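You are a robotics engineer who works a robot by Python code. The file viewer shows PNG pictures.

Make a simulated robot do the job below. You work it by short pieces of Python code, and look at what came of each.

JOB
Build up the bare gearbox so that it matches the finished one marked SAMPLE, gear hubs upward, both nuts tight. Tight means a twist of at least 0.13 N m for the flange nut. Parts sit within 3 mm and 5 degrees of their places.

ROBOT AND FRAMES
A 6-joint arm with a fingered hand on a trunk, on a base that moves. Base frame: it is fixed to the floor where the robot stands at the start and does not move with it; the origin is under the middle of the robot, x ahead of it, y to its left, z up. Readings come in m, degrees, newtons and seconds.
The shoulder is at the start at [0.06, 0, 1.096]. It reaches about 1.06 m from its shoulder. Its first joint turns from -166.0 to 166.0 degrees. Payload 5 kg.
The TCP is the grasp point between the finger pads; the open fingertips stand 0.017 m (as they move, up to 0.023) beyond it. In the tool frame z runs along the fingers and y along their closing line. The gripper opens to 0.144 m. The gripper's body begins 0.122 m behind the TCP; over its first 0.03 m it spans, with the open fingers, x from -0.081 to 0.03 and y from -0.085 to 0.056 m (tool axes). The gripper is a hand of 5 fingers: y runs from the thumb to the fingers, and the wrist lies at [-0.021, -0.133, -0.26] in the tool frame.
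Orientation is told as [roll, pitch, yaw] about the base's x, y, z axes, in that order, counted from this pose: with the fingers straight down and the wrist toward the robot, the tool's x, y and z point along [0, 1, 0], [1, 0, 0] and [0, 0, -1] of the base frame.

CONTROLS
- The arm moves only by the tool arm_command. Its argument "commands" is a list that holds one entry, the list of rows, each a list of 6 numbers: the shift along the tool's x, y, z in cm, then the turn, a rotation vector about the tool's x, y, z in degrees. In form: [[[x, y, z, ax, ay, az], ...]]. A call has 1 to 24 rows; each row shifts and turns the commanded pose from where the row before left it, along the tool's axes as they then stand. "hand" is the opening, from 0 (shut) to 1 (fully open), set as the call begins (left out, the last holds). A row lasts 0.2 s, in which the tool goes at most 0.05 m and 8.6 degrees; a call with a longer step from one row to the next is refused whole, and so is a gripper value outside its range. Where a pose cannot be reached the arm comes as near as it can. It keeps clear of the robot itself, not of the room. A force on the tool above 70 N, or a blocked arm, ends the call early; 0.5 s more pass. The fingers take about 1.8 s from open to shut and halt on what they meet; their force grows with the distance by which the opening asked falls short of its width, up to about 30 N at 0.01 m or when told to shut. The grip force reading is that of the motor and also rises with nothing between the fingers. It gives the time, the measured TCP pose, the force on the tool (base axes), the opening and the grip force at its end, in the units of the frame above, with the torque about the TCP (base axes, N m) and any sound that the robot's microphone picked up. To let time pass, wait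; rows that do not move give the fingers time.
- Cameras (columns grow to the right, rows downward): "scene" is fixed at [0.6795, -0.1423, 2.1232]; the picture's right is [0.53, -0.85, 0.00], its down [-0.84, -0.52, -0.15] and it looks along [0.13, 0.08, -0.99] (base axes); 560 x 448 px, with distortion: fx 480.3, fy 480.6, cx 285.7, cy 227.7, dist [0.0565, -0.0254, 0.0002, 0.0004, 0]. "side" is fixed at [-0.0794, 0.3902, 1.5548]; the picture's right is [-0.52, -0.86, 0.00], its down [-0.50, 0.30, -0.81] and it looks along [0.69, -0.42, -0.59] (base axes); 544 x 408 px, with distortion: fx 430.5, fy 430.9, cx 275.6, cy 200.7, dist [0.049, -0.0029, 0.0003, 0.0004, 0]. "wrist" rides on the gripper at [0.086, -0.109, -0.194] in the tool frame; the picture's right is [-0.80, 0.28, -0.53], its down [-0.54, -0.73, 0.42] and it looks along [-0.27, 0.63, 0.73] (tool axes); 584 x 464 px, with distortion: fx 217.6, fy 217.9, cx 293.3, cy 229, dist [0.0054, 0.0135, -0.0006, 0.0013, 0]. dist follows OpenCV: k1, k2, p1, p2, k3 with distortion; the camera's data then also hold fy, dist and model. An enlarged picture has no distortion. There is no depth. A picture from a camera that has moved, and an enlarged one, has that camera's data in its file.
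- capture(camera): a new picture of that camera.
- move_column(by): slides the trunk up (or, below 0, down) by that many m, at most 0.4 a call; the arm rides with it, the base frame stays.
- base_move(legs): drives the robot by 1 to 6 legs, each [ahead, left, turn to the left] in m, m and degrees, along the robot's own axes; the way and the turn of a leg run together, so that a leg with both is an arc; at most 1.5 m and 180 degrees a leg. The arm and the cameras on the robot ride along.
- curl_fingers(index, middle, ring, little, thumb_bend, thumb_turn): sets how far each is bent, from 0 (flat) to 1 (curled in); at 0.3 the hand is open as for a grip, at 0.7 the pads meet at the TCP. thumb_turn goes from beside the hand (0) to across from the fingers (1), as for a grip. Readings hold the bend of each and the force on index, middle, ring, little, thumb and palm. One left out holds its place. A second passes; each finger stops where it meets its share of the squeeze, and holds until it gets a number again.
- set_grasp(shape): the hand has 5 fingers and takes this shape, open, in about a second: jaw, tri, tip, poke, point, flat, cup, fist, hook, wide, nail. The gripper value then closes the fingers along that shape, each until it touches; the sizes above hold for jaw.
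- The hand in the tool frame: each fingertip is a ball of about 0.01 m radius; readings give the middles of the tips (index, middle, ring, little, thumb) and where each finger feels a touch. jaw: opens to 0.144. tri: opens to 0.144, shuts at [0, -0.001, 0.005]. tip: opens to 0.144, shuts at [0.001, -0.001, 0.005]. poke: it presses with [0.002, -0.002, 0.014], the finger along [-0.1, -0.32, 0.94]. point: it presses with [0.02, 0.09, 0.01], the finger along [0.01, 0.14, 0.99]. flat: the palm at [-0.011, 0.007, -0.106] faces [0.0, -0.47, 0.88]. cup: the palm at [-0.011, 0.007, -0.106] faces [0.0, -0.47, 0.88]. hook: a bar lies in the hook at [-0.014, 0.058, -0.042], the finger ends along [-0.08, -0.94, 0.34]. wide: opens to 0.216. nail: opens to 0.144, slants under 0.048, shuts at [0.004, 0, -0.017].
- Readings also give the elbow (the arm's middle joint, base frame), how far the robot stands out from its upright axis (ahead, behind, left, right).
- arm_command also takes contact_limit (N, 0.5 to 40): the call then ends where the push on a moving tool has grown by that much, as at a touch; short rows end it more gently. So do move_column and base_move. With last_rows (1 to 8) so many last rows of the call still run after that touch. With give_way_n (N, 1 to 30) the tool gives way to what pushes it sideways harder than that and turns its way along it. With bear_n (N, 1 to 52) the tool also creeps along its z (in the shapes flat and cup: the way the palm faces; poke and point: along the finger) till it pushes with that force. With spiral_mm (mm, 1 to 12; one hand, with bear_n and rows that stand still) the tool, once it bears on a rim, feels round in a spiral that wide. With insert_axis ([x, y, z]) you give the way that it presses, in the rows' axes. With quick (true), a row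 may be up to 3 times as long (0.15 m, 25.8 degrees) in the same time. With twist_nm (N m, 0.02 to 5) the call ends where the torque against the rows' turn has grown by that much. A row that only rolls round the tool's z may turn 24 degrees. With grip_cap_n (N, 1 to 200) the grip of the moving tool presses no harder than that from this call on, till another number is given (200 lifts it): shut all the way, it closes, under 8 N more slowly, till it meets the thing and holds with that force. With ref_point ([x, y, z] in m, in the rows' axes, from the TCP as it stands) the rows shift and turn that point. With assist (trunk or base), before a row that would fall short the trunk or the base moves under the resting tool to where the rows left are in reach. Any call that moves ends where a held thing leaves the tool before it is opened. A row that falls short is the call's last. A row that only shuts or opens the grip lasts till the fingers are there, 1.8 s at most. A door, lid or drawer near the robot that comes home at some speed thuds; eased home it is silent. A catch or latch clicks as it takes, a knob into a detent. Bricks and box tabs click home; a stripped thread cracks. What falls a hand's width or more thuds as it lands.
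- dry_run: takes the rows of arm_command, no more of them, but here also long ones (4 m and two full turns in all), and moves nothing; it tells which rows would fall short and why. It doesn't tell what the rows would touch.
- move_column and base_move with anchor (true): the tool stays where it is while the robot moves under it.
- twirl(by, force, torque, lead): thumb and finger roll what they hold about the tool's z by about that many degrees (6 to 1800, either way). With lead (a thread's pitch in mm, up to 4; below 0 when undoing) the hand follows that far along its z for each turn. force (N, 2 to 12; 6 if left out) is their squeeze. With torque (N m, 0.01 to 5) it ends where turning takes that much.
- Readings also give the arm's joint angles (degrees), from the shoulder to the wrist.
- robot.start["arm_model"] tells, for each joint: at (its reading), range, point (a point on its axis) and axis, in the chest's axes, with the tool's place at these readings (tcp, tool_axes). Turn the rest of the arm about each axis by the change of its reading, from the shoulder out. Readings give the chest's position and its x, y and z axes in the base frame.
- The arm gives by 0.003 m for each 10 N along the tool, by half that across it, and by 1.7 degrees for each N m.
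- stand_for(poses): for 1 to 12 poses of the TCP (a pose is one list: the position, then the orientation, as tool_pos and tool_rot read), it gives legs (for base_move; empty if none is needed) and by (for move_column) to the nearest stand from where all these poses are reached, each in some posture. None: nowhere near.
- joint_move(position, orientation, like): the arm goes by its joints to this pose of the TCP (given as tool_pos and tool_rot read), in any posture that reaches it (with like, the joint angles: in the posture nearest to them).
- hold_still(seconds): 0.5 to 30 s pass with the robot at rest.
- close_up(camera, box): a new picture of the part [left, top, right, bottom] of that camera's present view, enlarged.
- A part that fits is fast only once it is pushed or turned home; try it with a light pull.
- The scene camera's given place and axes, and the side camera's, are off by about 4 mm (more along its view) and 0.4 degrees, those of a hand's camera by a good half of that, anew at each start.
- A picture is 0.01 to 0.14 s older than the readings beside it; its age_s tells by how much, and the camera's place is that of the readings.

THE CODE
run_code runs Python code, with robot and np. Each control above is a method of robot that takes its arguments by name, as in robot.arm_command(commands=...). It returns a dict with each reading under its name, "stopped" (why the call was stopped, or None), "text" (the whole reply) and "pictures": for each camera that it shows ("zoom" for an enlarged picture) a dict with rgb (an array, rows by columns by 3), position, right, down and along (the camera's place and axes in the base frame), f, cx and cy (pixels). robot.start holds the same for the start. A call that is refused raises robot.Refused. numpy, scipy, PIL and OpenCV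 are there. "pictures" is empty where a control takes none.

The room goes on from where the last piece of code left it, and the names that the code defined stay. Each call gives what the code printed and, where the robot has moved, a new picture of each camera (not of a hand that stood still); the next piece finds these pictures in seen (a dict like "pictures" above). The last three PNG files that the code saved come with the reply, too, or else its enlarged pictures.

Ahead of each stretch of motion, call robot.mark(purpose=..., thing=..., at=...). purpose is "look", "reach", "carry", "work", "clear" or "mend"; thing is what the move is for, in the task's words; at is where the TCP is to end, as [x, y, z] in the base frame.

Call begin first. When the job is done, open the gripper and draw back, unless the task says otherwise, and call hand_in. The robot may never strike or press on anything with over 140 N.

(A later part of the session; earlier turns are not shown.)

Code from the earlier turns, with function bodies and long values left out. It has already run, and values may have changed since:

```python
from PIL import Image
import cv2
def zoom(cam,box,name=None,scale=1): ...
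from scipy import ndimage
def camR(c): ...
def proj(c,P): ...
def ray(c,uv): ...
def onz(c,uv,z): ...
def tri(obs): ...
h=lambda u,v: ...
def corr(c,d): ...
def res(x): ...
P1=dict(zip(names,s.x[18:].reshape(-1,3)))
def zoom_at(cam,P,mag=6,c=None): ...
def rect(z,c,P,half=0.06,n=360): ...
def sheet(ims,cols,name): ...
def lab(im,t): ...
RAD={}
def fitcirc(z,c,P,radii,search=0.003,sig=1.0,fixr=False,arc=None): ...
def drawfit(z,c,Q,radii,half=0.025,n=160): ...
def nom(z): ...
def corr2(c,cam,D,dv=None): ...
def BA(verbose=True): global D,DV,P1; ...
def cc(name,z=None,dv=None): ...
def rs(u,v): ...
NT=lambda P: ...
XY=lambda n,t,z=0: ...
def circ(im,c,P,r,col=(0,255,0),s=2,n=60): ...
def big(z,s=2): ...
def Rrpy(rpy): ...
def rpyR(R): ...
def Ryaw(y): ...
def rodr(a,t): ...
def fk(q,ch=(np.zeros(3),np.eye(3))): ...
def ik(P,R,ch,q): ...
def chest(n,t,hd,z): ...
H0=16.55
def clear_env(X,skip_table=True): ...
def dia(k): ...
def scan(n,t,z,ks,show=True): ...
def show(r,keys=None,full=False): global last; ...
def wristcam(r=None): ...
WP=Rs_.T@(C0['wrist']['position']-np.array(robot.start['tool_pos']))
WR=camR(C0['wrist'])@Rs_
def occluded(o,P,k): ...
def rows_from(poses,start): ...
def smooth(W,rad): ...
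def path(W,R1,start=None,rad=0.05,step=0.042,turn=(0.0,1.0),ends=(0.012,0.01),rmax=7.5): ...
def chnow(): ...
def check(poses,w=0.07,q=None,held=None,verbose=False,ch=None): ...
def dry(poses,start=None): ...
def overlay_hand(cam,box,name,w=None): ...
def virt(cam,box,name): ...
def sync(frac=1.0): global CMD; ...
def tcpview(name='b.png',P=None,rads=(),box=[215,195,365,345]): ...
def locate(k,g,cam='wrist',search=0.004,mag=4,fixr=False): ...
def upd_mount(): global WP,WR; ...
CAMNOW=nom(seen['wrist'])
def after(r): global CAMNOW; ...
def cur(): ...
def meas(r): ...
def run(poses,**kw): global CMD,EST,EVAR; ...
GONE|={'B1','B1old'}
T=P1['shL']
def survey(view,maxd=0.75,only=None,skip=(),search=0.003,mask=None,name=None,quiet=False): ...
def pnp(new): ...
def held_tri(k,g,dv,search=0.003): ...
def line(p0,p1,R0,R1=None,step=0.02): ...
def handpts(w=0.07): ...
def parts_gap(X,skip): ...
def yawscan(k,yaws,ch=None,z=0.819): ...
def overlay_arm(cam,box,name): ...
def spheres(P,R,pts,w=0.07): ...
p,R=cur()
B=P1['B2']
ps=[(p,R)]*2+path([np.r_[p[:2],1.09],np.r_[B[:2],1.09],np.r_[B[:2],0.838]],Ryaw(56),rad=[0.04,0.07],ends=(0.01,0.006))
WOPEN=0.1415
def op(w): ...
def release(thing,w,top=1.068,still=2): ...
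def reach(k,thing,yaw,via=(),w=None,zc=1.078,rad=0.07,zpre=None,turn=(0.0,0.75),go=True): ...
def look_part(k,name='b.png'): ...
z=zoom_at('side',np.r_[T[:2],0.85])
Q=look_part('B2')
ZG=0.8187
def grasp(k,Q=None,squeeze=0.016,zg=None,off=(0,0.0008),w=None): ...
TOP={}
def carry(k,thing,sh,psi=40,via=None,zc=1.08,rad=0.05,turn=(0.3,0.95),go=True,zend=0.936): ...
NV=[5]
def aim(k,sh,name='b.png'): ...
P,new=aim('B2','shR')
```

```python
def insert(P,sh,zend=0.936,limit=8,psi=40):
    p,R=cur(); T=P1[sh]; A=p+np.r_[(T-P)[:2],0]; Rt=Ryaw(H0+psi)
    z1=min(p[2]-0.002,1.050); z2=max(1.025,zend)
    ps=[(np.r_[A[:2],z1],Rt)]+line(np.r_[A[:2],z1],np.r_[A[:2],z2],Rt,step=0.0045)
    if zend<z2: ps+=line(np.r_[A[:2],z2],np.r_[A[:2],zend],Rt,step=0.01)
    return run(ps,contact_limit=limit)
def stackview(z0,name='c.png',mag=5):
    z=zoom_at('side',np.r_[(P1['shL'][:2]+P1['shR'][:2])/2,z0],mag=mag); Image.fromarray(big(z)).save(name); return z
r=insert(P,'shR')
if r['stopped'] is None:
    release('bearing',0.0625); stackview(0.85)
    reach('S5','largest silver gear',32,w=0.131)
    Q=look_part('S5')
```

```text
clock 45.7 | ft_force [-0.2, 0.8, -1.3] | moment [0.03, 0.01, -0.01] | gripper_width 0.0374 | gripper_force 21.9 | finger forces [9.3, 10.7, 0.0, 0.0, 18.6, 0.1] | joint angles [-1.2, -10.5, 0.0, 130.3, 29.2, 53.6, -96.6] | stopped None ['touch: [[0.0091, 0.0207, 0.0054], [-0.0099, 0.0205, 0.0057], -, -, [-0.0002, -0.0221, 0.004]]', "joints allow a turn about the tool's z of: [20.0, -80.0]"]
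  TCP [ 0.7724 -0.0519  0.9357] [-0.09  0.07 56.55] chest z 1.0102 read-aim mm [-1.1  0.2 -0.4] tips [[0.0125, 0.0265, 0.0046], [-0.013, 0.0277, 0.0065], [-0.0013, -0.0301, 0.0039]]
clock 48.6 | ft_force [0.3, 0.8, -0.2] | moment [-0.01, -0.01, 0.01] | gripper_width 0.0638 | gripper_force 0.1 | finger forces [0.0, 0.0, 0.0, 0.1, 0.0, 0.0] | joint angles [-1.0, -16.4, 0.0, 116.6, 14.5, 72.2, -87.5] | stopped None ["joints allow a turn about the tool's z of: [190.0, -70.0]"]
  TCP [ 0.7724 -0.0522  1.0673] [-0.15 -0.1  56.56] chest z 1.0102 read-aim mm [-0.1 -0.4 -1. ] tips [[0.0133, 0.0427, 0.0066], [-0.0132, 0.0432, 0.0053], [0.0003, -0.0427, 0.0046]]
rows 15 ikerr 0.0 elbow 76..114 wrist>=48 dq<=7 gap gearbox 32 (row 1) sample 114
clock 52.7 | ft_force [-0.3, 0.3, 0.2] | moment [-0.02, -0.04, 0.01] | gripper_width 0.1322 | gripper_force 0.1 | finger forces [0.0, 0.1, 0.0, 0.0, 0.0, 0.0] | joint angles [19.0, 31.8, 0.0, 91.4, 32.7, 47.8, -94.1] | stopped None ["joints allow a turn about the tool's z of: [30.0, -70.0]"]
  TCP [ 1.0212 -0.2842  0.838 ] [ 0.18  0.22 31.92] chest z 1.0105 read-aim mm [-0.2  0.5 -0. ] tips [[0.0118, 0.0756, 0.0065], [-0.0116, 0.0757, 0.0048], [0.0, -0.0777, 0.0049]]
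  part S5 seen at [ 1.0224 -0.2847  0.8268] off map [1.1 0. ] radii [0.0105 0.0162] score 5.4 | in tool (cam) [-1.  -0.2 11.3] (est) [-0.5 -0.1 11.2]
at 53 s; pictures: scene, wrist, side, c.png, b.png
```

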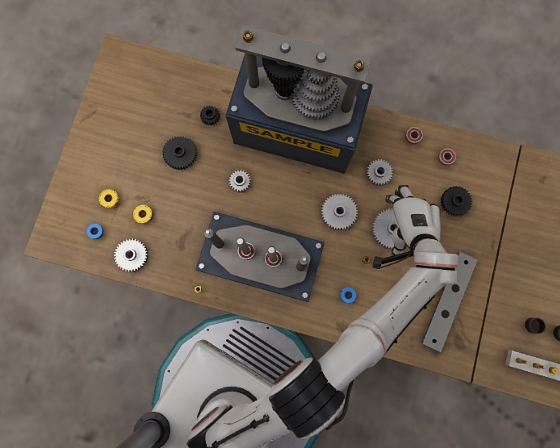

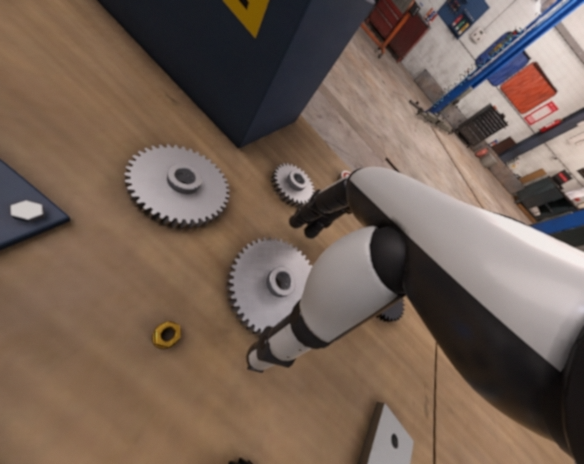

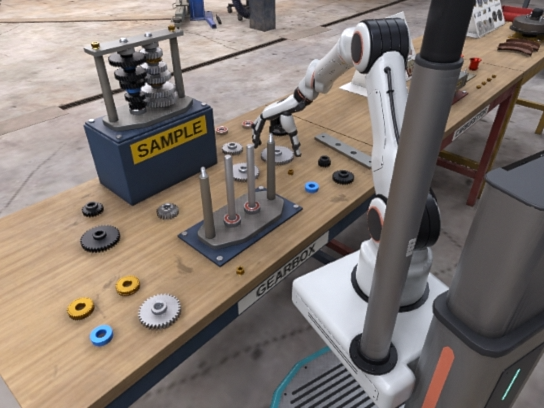

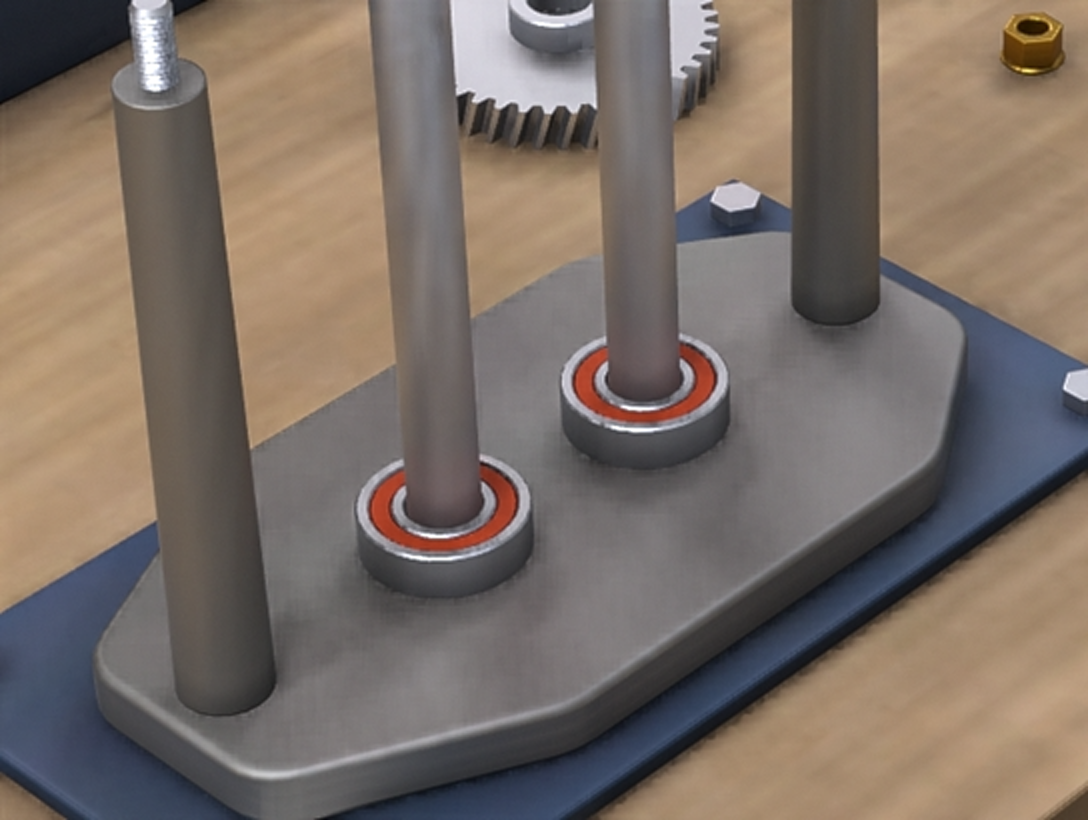

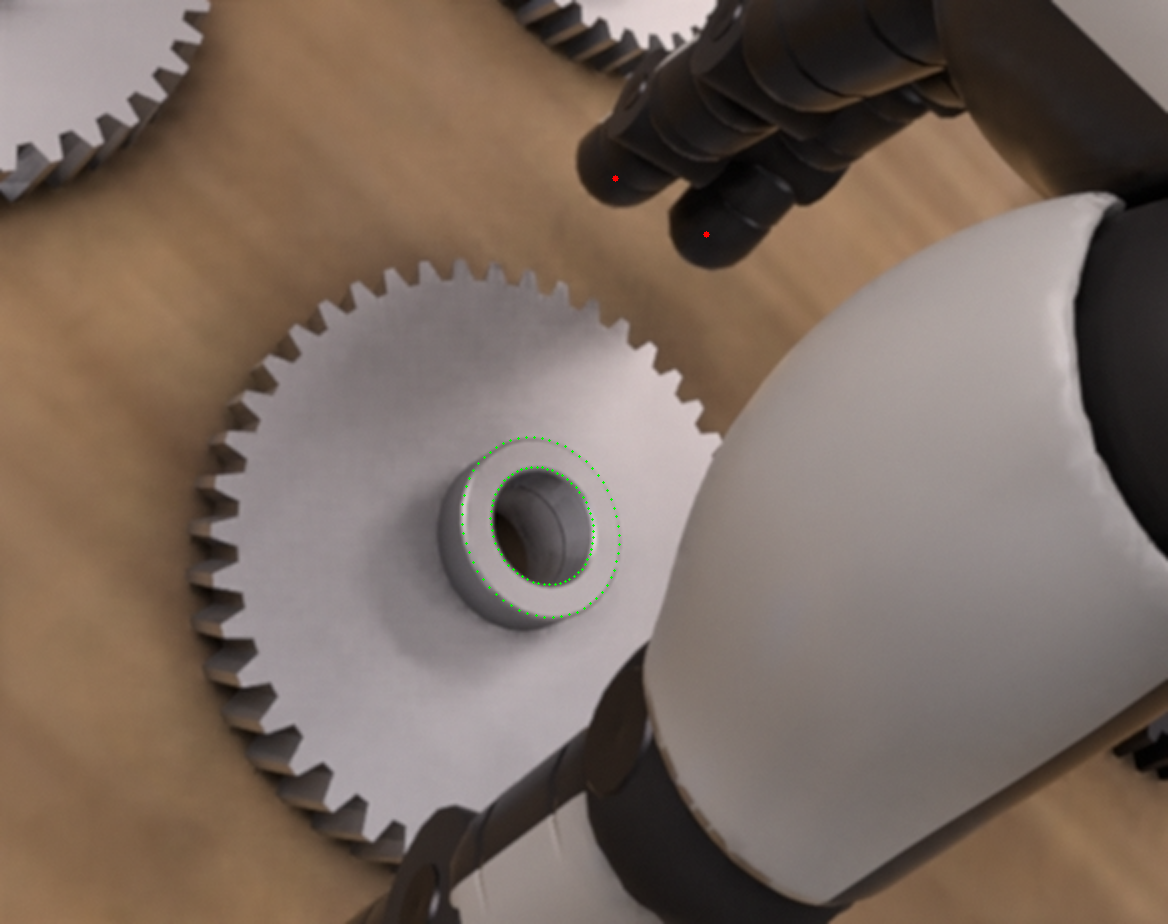

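```python
r=grasp('S5',Q,squeeze=0.026,off=(0,0))
p,R=cur()
Q2,rr,sc,im,z,c=locate('S5',P1['S5']); print((R.T@(Q2-p)*1000).round(1))
tcpview(P=Q2,rads=RAD['S5'],box=[200,180,380,380]);
```

```text
clock 53.8 | ft_force [0.1, -0.6, -0.2] | moment [0.01, -0.02, -0.01] | gripper_width 0.1322 | gripper_force 0.1 | finger forces [0.1, 0.1, 0.0, 0.0, 0.1, 0.0] | joint angles [19.2, 33.3, 0.0, 92.1, 35.9, 46.1, -96.8] | stopped None ["joints allow a turn about the tool's z of: [30.0, -70.0]"]
  TCP [ 1.0219 -0.2845  0.8187] [ 0.14 -0.13 31.9 ] chest z 1.0105 read-aim mm [ 1.   0.9 -0.1] tips [[0.0118, 0.0756, 0.0065], [-0.0116, 0.0757, 0.0048], [0.0, -0.0777, 0.0049]]
clock 55.5 | ft_force [-2.0, -2.0, 0.0] | moment [-0.04, 0.1, -0.01] | gripper_width 0.1032 | gripper_force 29.7 | finger forces [12.2, 13.1, 0.1, 0.0, 28.3, 0.1] | joint angles [19.2, 33.3, 0.0, 92.1, 35.6, 46.0, -96.6] | stopped None ['mean force: [-1.3, -0.86, 0.14]', 'touch: [[0.0122, 0.0526, 0.0058], [-0.01, 0.0532, 0.0059], -, -, [0.002, -0.0539, 0.0053]]', "joints allow a turn about the tool's z of: [30.0, -70.0]"]
  TCP [ 1.022  -0.2848  0.8185] [ 0.2  -0.13 31.88] chest z 1.0105 read-aim mm [ 0.2 -0.9 -0.4] tips [[0.0132, 0.0604, 0.0059], [-0.012, 0.0615, 0.0059], [0.0001, -0.0618, 0.005]]
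[-0.3  0.9 -8.3]
at 56 s; pictures: scene, wrist, side, b.png
```

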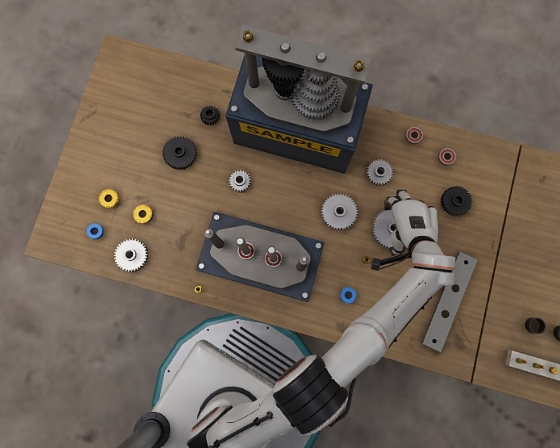

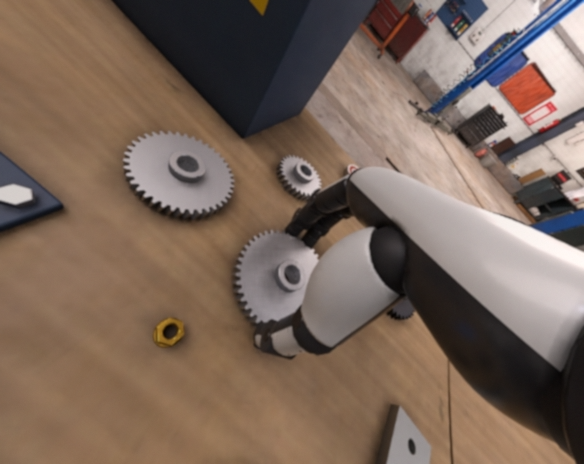

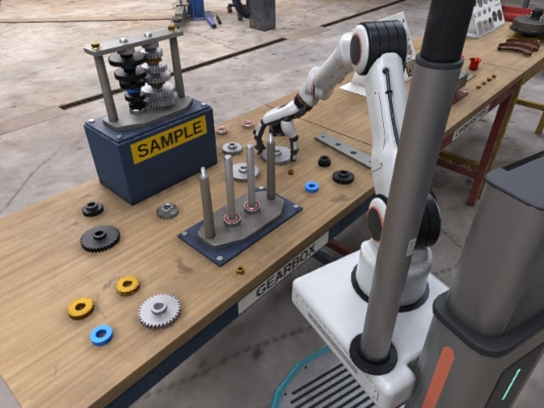

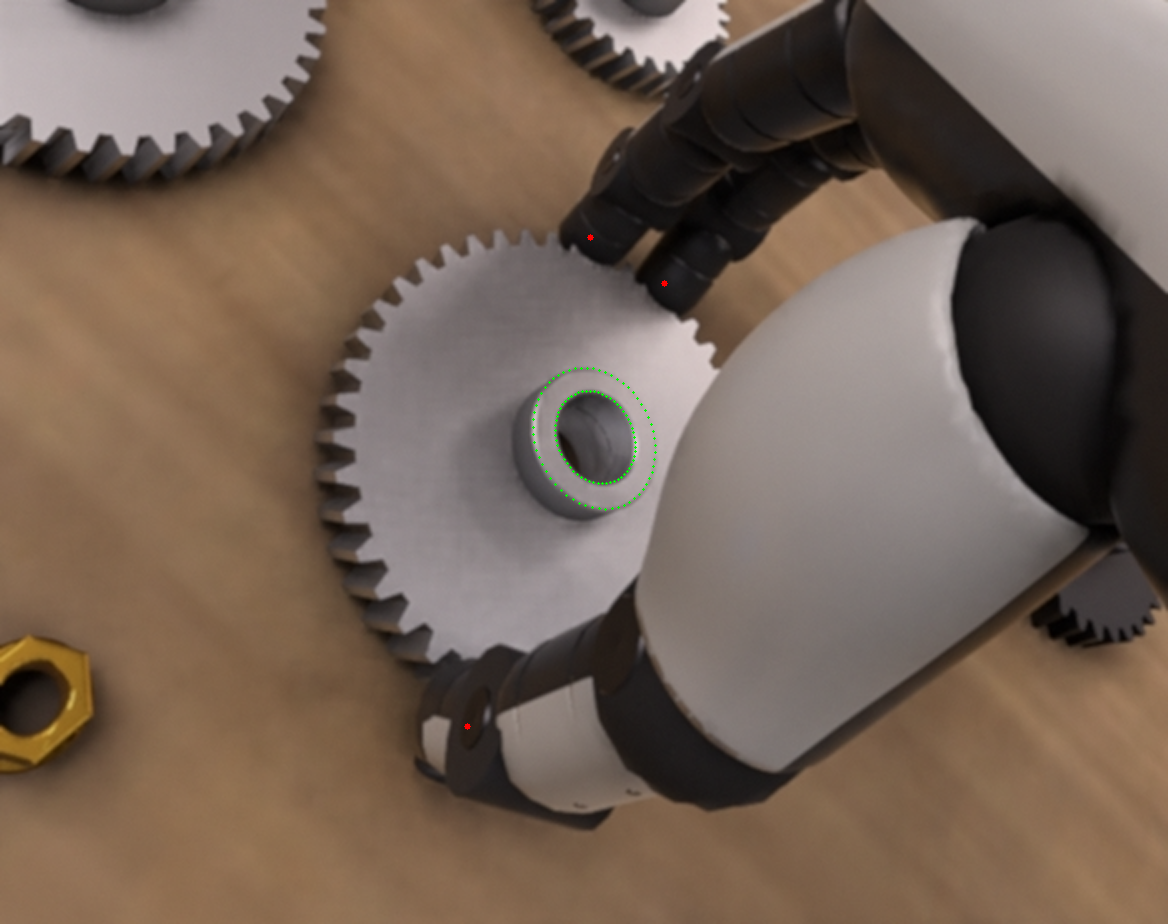

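```python
carry('S5','largest silver gear','shR',rad=0.06)
P,new=aim('S5','shR')
```

```text
rows 14 ikerr 0.0 elbow 74..109 wrist>=47 dq<=7 gap gearbox 24 (row 13) sample 122
clock 59.5 | ft_force [0.1, -0.2, -10.4] | moment [-0.02, 0.01, 0.01] | gripper_width 0.1005 | gripper_force 29.9 | finger forces [13.8, 14.5, 0.0, 0.0, 28.1, 0.1] | joint angles [-1.3, -16.4, 0.0, 118.3, 15.5, 70.0, -87.7] | stopped None ['touch: [[0.0117, 0.0527, 0.0066], [-0.0097, 0.0544, 0.0059], -, -, [0.0011, -0.053, 0.0057]]', "joints allow a turn about the tool's z of: [210.0, -70.0]"]
  TCP [ 0.7723 -0.0522  1.0546] [-0.27 -0.14 56.46] chest z 1.0109 read-aim mm [-0.3  0.1 -1.5] tips [[0.0115, 0.0597, 0.006], [-0.0126, 0.0606, 0.0063], [0.0005, -0.0606, 0.005]]
  pnp n=7 [ 0.4  0.9 -0.5] [0.04 0.01 0.07] res [0.3 0.7 0.8 0.3 0.4 0.3 0.2]
  bore vs shaft mm [-0.   1.1 31.4] ray gap 0.1 wrist [-0.9  0.8 32.5] side [-1.9  2.1 32.5] in tool [-0.5  1.8 -7.2] radii [0.0103 0.016 ] [0.01  0.016]
at 59 s; pictures: scene, wrist, side, b.png
```

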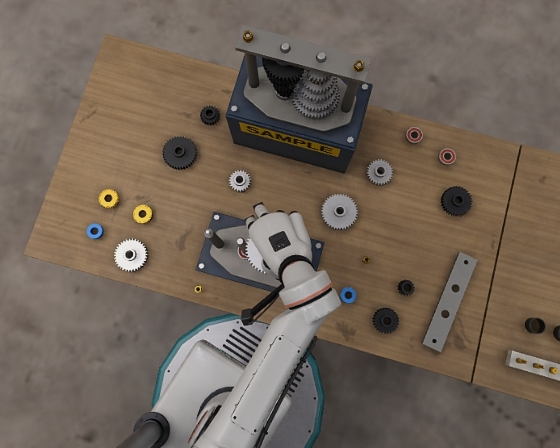

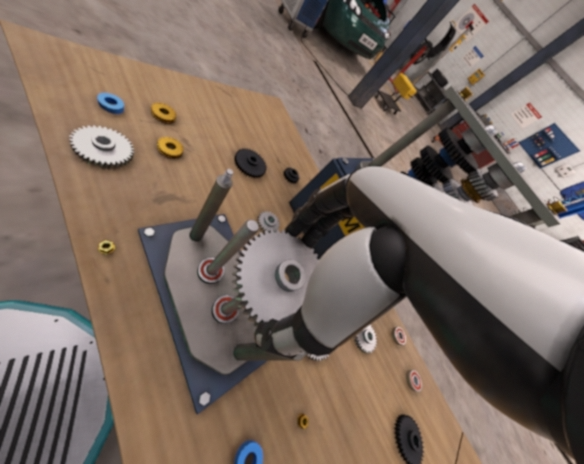

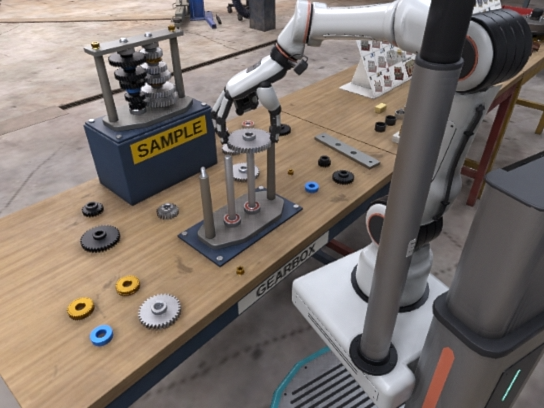

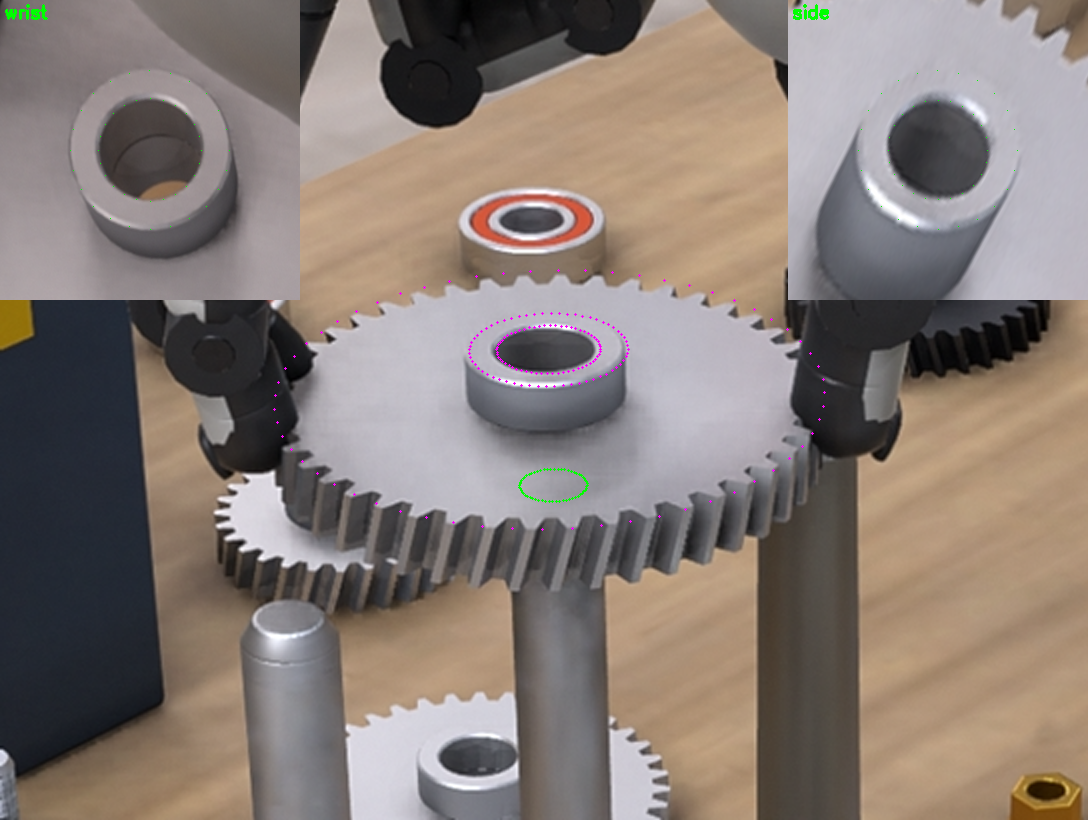

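```python
r=insert(P,'shR',zend=0.931)
if r['stopped'] is None:
    release('largest silver gear',0.122); stackview(0.86)
    yawscan('K1',[0,15,30])
    reach('K1','smallest black gear',20,w=0.062,zpre=0.845)
    Q=look_part('K1')
```

```text
clock 65.0 | ft_force [3.9, -0.5, -8.6] | moment [0.01, -0.05, 0.0] | gripper_width 0.1011 | gripper_force 29.9 | finger forces [14.0, 15.6, 0.1, 0.1, 26.6, 0.0] | joint angles [-1.3, -10.4, 0.0, 130.7, 29.3, 53.4, -97.1] | stopped None ['touch: [[0.011, 0.052, 0.0066], [-0.0109, 0.0539, 0.0058], -, -, [-0.0002, -0.053, 0.0052]]', "joints allow a turn about the tool's z of: [20.0, -80.0]"]
  TCP [ 0.772  -0.0526  0.9311] [-0.09  0.29 56.85] chest z 1.0109 read-aim mm [-0.5  1.   0.2] tips [[0.0115, 0.0597, 0.006], [-0.0125, 0.0611, 0.0063], [-0.0006, -0.0604, 0.005]]
clock 68.9 | ft_force [-0.3, -0.4, 0.2] | moment [0.01, 0.03, 0.03] | gripper_width 0.1262 | gripper_force 0.1 | finger forces [0.0, 0.0, 0.1, 0.0, 0.0, 0.0] | joint angles [-0.7, -16.2, 0.0, 116.4, 14.2, 73.0, -88.2] | stopped None ["joints allow a turn about the tool's z of: [190.0, -70.0]"]
  TCP [ 0.7707 -0.0536  1.0677] [ 0.07  0.16 56.96] chest z 1.0109 read-aim mm [-1.8 -1.5 -0.4] tips [[0.012, 0.0722, 0.0051], [-0.0132, 0.0728, 0.0064], [0.0012, -0.0741, 0.005]]
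K1 az -22 
   yaw    0: elbow 116 w  25 q5   48 q7  -84 gearbox 151 sample 307 parts  13
   yaw   15: elbow 111 w  38 q5   44 q7 -101 gearbox 185 sample 295 parts  16
   yaw   30: elbow 105 w  52 q5   37 q7 -114 gearbox 222 sample 287 parts  22
rows 16 ikerr 0.0 elbow 93..115 wrist>=46 dq<=7 gap gearbox 22 (row 0) sample 225
clock 73.3 | ft_force [-0.3, -0.1, 0.1] | moment [0.01, -0.02, -0.03] | gripper_width 0.0634 | gripper_force 0.1 | finger forces [0.0, 0.0, 0.0, 0.1, 0.1, 0.0] | joint angles [34.2, 19.5, 0.0, 108.9, 38.1, 46.1, -102.6] | stopped None ["joints allow a turn about the tool's z of: [30.0, -80.0]"]
  TCP [ 0.8994 -0.3969  0.8455] [ 0.29  0.14 20.1 ] chest z 1.0101 read-aim mm [-0.9 -0.9  0.5] tips [[0.012, 0.0407, 0.0052], [-0.0123, 0.0412, 0.0049], [0.0002, -0.043, 0.0048]]
  part K1 seen at [ 0.9003 -0.3954  0.8268] off map [0.  0.7] radii [0.0103 0.0163] score 4.9 | in tool (cam) [ 1.   1.7 18.6] (est) [ 0.5  1.1 18.7]
at 73 s; pictures: scene, wrist, side, c.png, b.png
```

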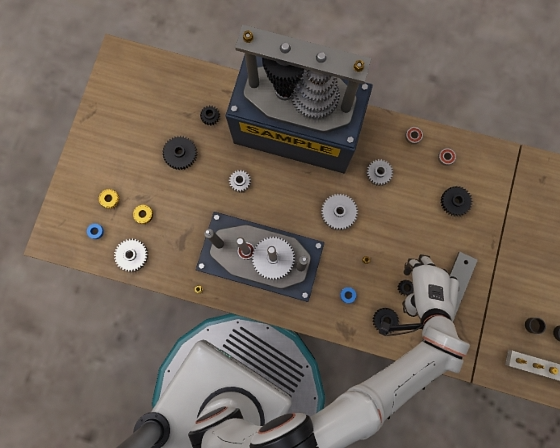

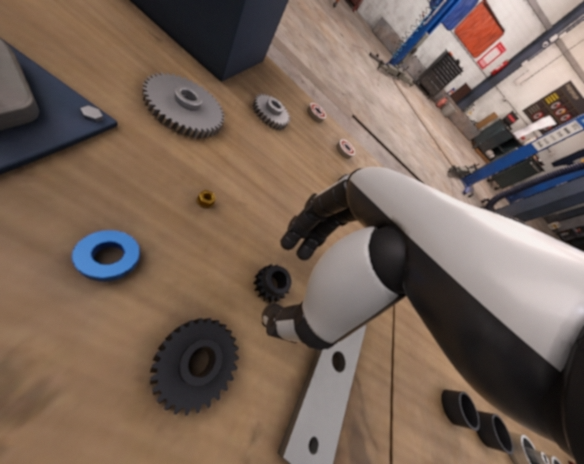

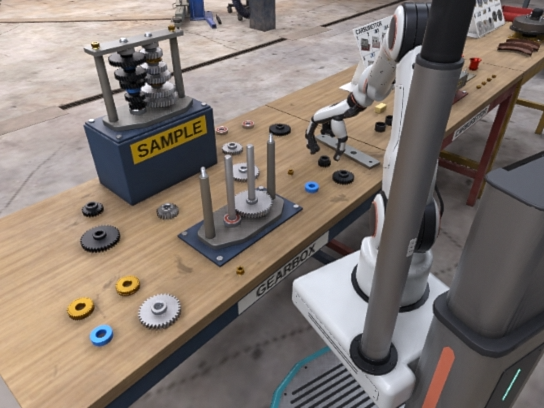

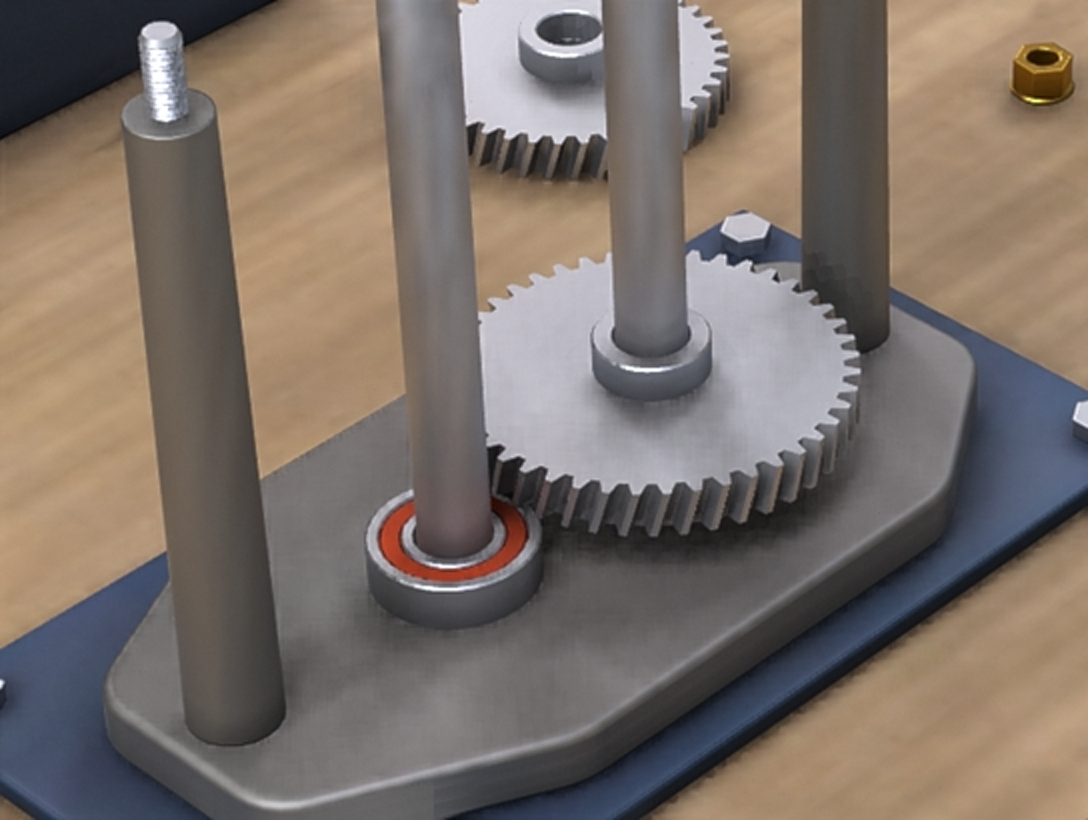

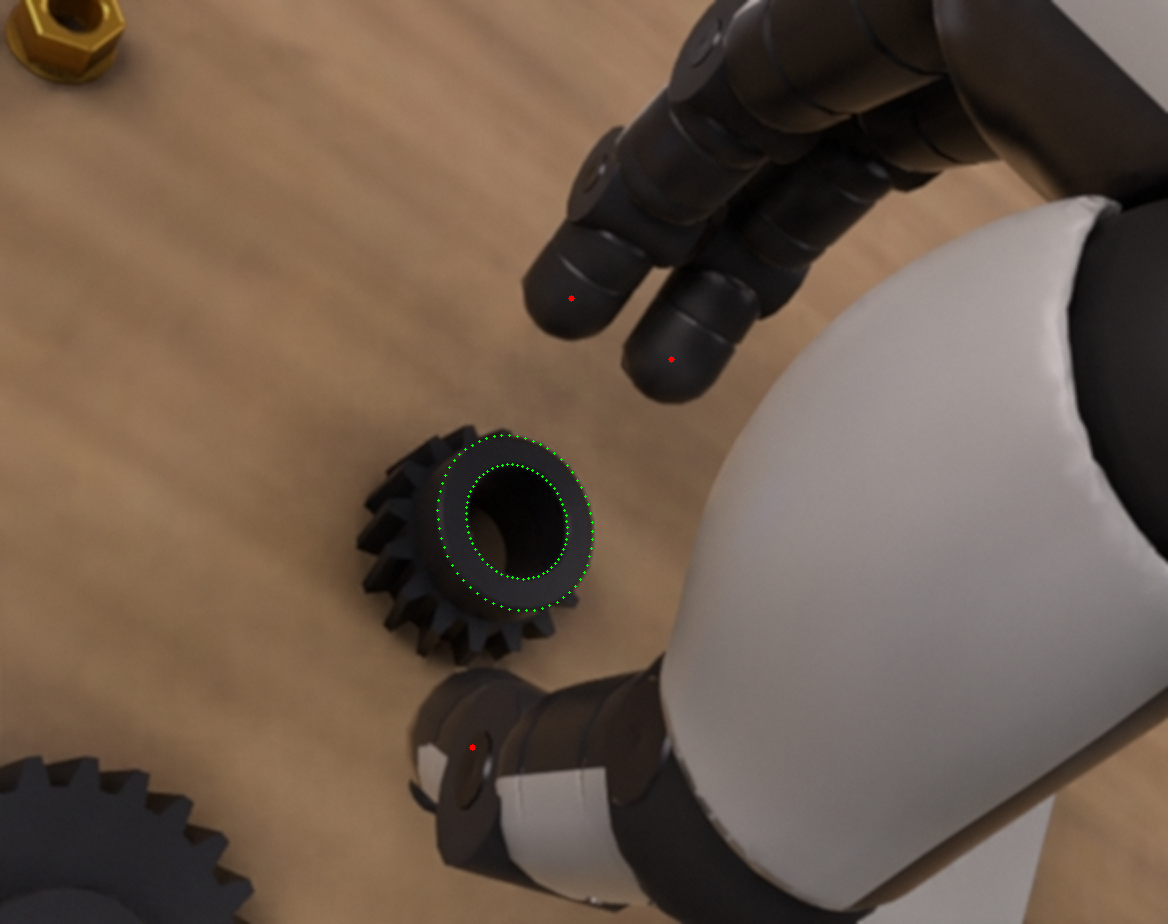

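```python
def seat(k,sh,zguess,cam='side',span=0.02,z=None):
    """height of the part's top face, from its rims on the shaft's axis"""
    T=P1[sh]; z=z or zoom_at(cam,np.r_[T[:2],zguess]); c=cc(cam,z)
    img=cv2.GaussianBlur(np.sqrt(z['rgb'].astype(np.float32)+4),(0,0),1); gx=cv2.Sobel(img,cv2.CV_32F,1,0); gy=cv2.Sobel(img,cv2.CV_32F,0,1)
    a0=np.arctan2(*(c['position']-T)[1::-1]); th=a0+np.linspace(-1.5,1.5,60); E=np.c_[np.cos(th),np.sin(th),0*th]; Tn=np.c_[-np.sin(th),np.cos(th),0*th]
    rings={'K':[(0.0162,0),(0.0162,-0.0102),(0.0104,0)],'S':[(0.0162,0),(0.0162,-0.0102),(0.0104,0)],'B':[(0.0136,0),(0.0197,0)],'U':[(0.0205,0),(0.0104,0),(0.0205,-0.013)],'Y':[(0.0104,0),(0.0225,0)]}[k[0]]
    def sc(zz):
        s=0
        for r_,dz in rings:
            Q=np.r_[T[:2],zz+dz]; uv=proj(c,Q+r_*E); t=proj(c,Q+r_*E+1e-4*Tn)-uv; t/=np.linalg.norm(t,axis=1)[:,None]
            g=sum((ndimage.map_coordinates(gx[...,i],uv.T[::-1],order=1)*t[:,1]-ndimage.map_coordinates(gy[...,i],uv.T[::-1],order=1)*t[:,0])**2 for i in range(3))
            s+=np.mean((g+.5)**.25)
        return s
    zs=np.arange(zguess-span,zguess+span,0.0002); s=np.array([sc(x) for x in zs]); print('  seat',k,'top at',zs[s.argmax()].round(4),'expected',round(zguess,4),'score',s.max().round(1),'median',np.median(s).round(1)); return zs[s.argmax()]
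seat('B1','shL',0.8425); seat('S5','shR',0.867)
r=grasp('K1',Q,squeeze=0.023)
carry('K1','smallest black gear','shL',rad=0.07)
P,new=aim('K1','shL')
```

```text
seat B1 top at 0.8409 expected 0.8425 score 8.1 median 3.4
  seat S5 top at 0.8664 expected 0.867 score 8.9 median 5.1
clock 74.5 | ft_force [0.7, 0.5, -0.1] | moment [0.0, 0.01, 0.02] | gripper_width 0.0634 | gripper_force 0.0 | finger forces [0.1, 0.1, 0.0, 0.1, 0.0, 0.0] | joint angles [33.9, 21.8, 0.0, 110.2, 42.7, 42.8, -106.3] | stopped None ["joints allow a turn about the tool's z of: [30.0, -80.0]"]
  TCP [ 0.9    -0.3954  0.8184] [-0.12  0.04 20.09] chest z 1.0101 read-aim mm [ 0.6  1.1 -0.5] tips [[0.012, 0.0407, 0.0052], [-0.0123, 0.0412, 0.0049], [0.0002, -0.043, 0.0048]]
clock 76.4 | ft_force [0.6, 0.0, 1.4] | moment [-0.01, -0.03, -0.03] | gripper_width 0.0292 | gripper_force 18.0 | finger forces [8.5, 10.5, 0.0, 0.1, 17.0, 0.1] | joint angles [33.9, 21.8, 0.0, 110.3, 42.9, 42.8, -106.4] | stopped None ['mean force: [0.01, 0.11, 0.02]', 'touch: [[0.0096, 0.0158, 0.006], [-0.0077, 0.0181, 0.0048], -, -, [-0.0005, -0.0188, 0.0037]]', "joints allow a turn about the tool's z of: [30.0, -80.0]"]
  TCP [ 0.9001 -0.3952  0.8185] [-0.18  0.02 20.07] chest z 1.0101 read-aim mm [0.4 0.4 0.1] tips [[0.0119, 0.0214, 0.0062], [-0.0118, 0.0236, 0.0068], [0.0007, -0.0269, 0.0039]]
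rows 16 ikerr 0.0 elbow 94..115 wrist>=44 dq<=6 gap gearbox 24 (row 15) sample 227
clock 81.3 | ft_force [0.0, -0.1, -1.7] | moment [-0.02, 0.0, -0.01] | gripper_width 0.0292 | gripper_force 22.3 | finger forces [10.2, 11.6, 0.1, 0.1, 20.4, 0.1] | joint angles [-13.3, -18.1, 0.0, 119.7, 13.6, 62.6, -72.7] | stopped None ['touch: [[0.0102, 0.0163, 0.0059], [-0.0086, 0.0177, 0.0052], -, -, [-0.0003, -0.0186, 0.0042]]', "joints allow a turn about the tool's z of: [190.0, -80.0]"]
  TCP [0.7519 0.0193 1.0535] [-0.19 -0.   56.19] chest z 1.0109 read-aim mm [ 0.7 -0.1 -2.6] tips [[0.0134, 0.022, 0.0045], [-0.0124, 0.0239, 0.0053], [0.0007, -0.0269, 0.0039]]
  pnp n=8 [ 0.  -0.9  0.9] [ 0.07 -0.    0.01] res [0.5 0.2 0.8 0.3 0.4 0.5 0.8 0.5]
  bore vs shaft mm [ 1.  -1.2 32.9] ray gap 0.13 wrist [ 2.  -0.9 31.4] side [ 3.6 -2.3 31.4] in tool [-1.7  0.1 -9.8] radii [0.0103 0.0163] [0.0101 0.0159]
at 81 s; pictures: scene, wrist, side, b.png
```

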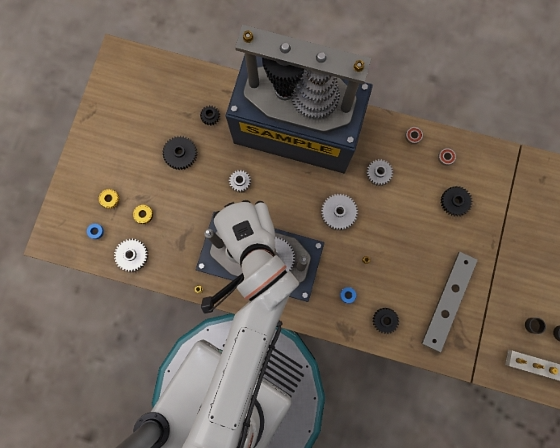

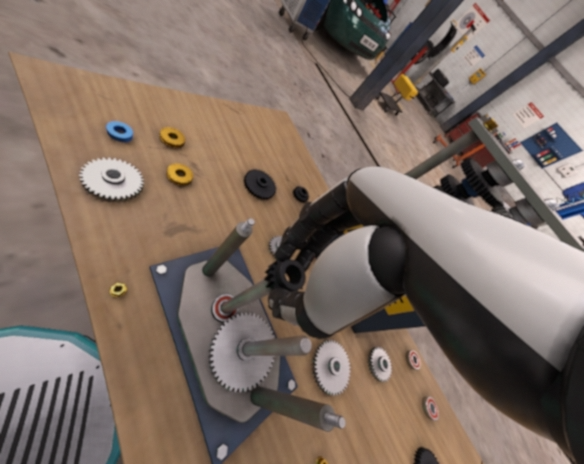

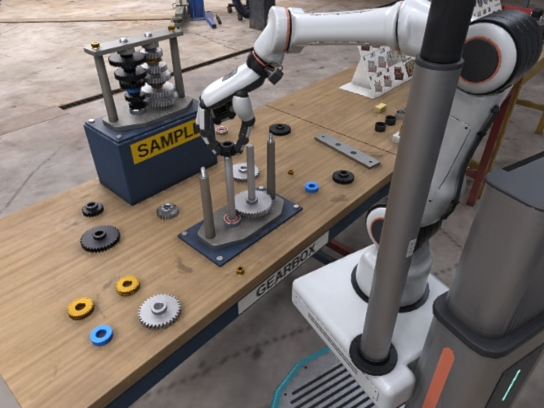

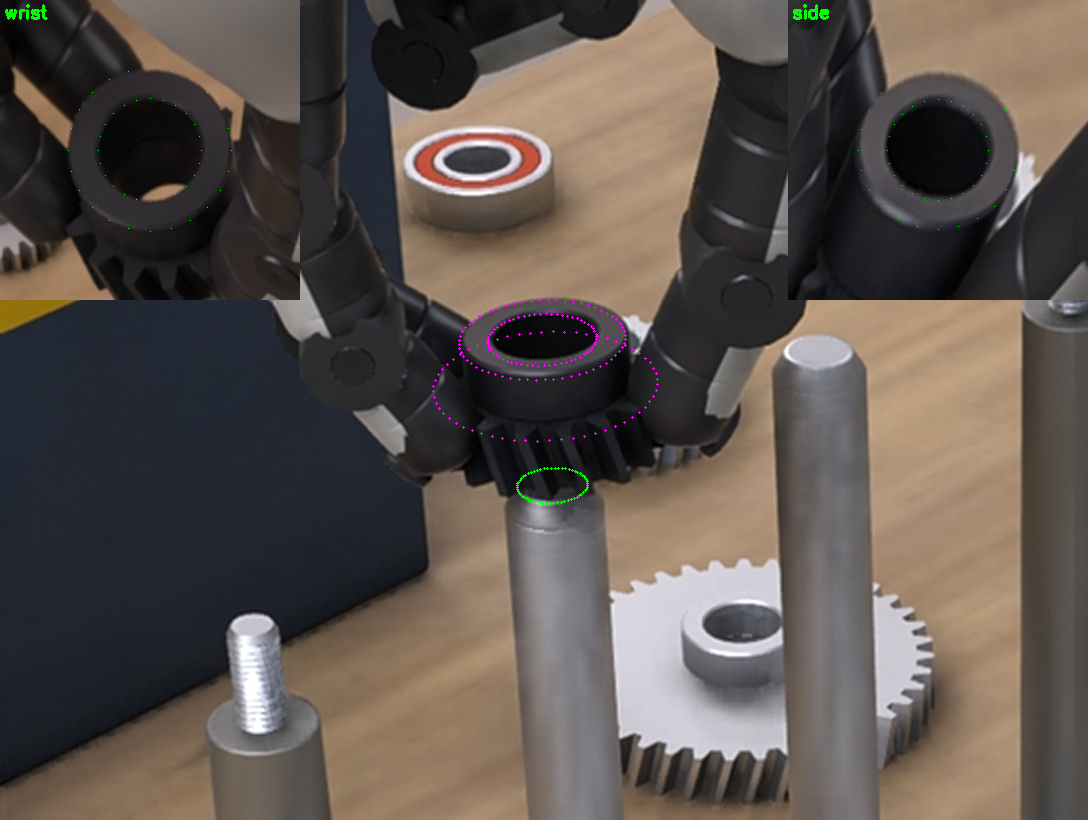

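```python
r=insert(P,'shL',zend=0.932)
if r['stopped'] is None:
    release('smallest black gear',0.052); stackview(0.86); seat('K1','shL',0.8664)
    yawscan('S4',[40,50,56,62])
```

```text
clock 86.9 | ft_force [1.0, 0.6, -0.2] | moment [0.0, -0.06, -0.02] | gripper_width 0.0281 | gripper_force 20.7 | finger forces [11.0, 11.6, 0.0, 0.1, 17.8, 0.2] | joint angles [-13.6, -12.4, 0.0, 132.4, 29.4, 44.8, -82.7] | stopped None ['touch: [[0.0088, 0.016, 0.0057], [-0.0091, 0.018, 0.0062], -, -, [-0.0002, -0.0187, 0.0048]]', "joints allow a turn about the tool's z of: [10.0, -90.0]"]
  TCP [0.7509 0.02   0.9331] [-0.12 -0.02 56.62] chest z 1.0109 read-aim mm [-0.1 -0.8  1.6] tips [[0.0123, 0.0214, 0.0056], [-0.0125, 0.023, 0.0062], [0.0007, -0.0269, 0.0039]]
clock 89.8 | ft_force [-0.1, -0.8, 0.4] | moment [0.02, 0.0, 0.01] | gripper_width 0.0537 | gripper_force 0.0 | finger forces [0.0, 0.0, 0.0, 0.0, 0.1, 0.0] | joint angles [-13.4, -18.3, 0.0, 118.0, 12.4, 64.7, -72.7] | stopped None ["joints allow a turn about the tool's z of: [180.0, -80.0]"]
  TCP [0.7516 0.0197 1.0681] [-0.14 -0.12 56.66] chest z 1.0109 read-aim mm [ 1.1 -0.4  0.1] tips [[0.0121, 0.0368, 0.0061], [-0.0133, 0.0361, 0.0049], [0.0009, -0.0378, 0.0042]]
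  seat K1 top at 0.8468 expected 0.8664 score 6.5 median 4.5
S4 az 4 
   yaw   40: elbow 103 w  39 q5   41 q7  -95 gearbox  16 sample  17 parts  66
   yaw   50: elbow  99 w  48 q5   37 q7 -105 gearbox  30 sample  22 parts  61
   yaw   56: elbow  96 w  53 q5   34 q7 -110 gearbox  43 sample  27 parts  60
   yaw   62: elbow  93 w  59 q5   31 q7 -115 gearbox  57 sample  32 parts  59
at 90 s; pictures: scene, wrist, side, c.png
```

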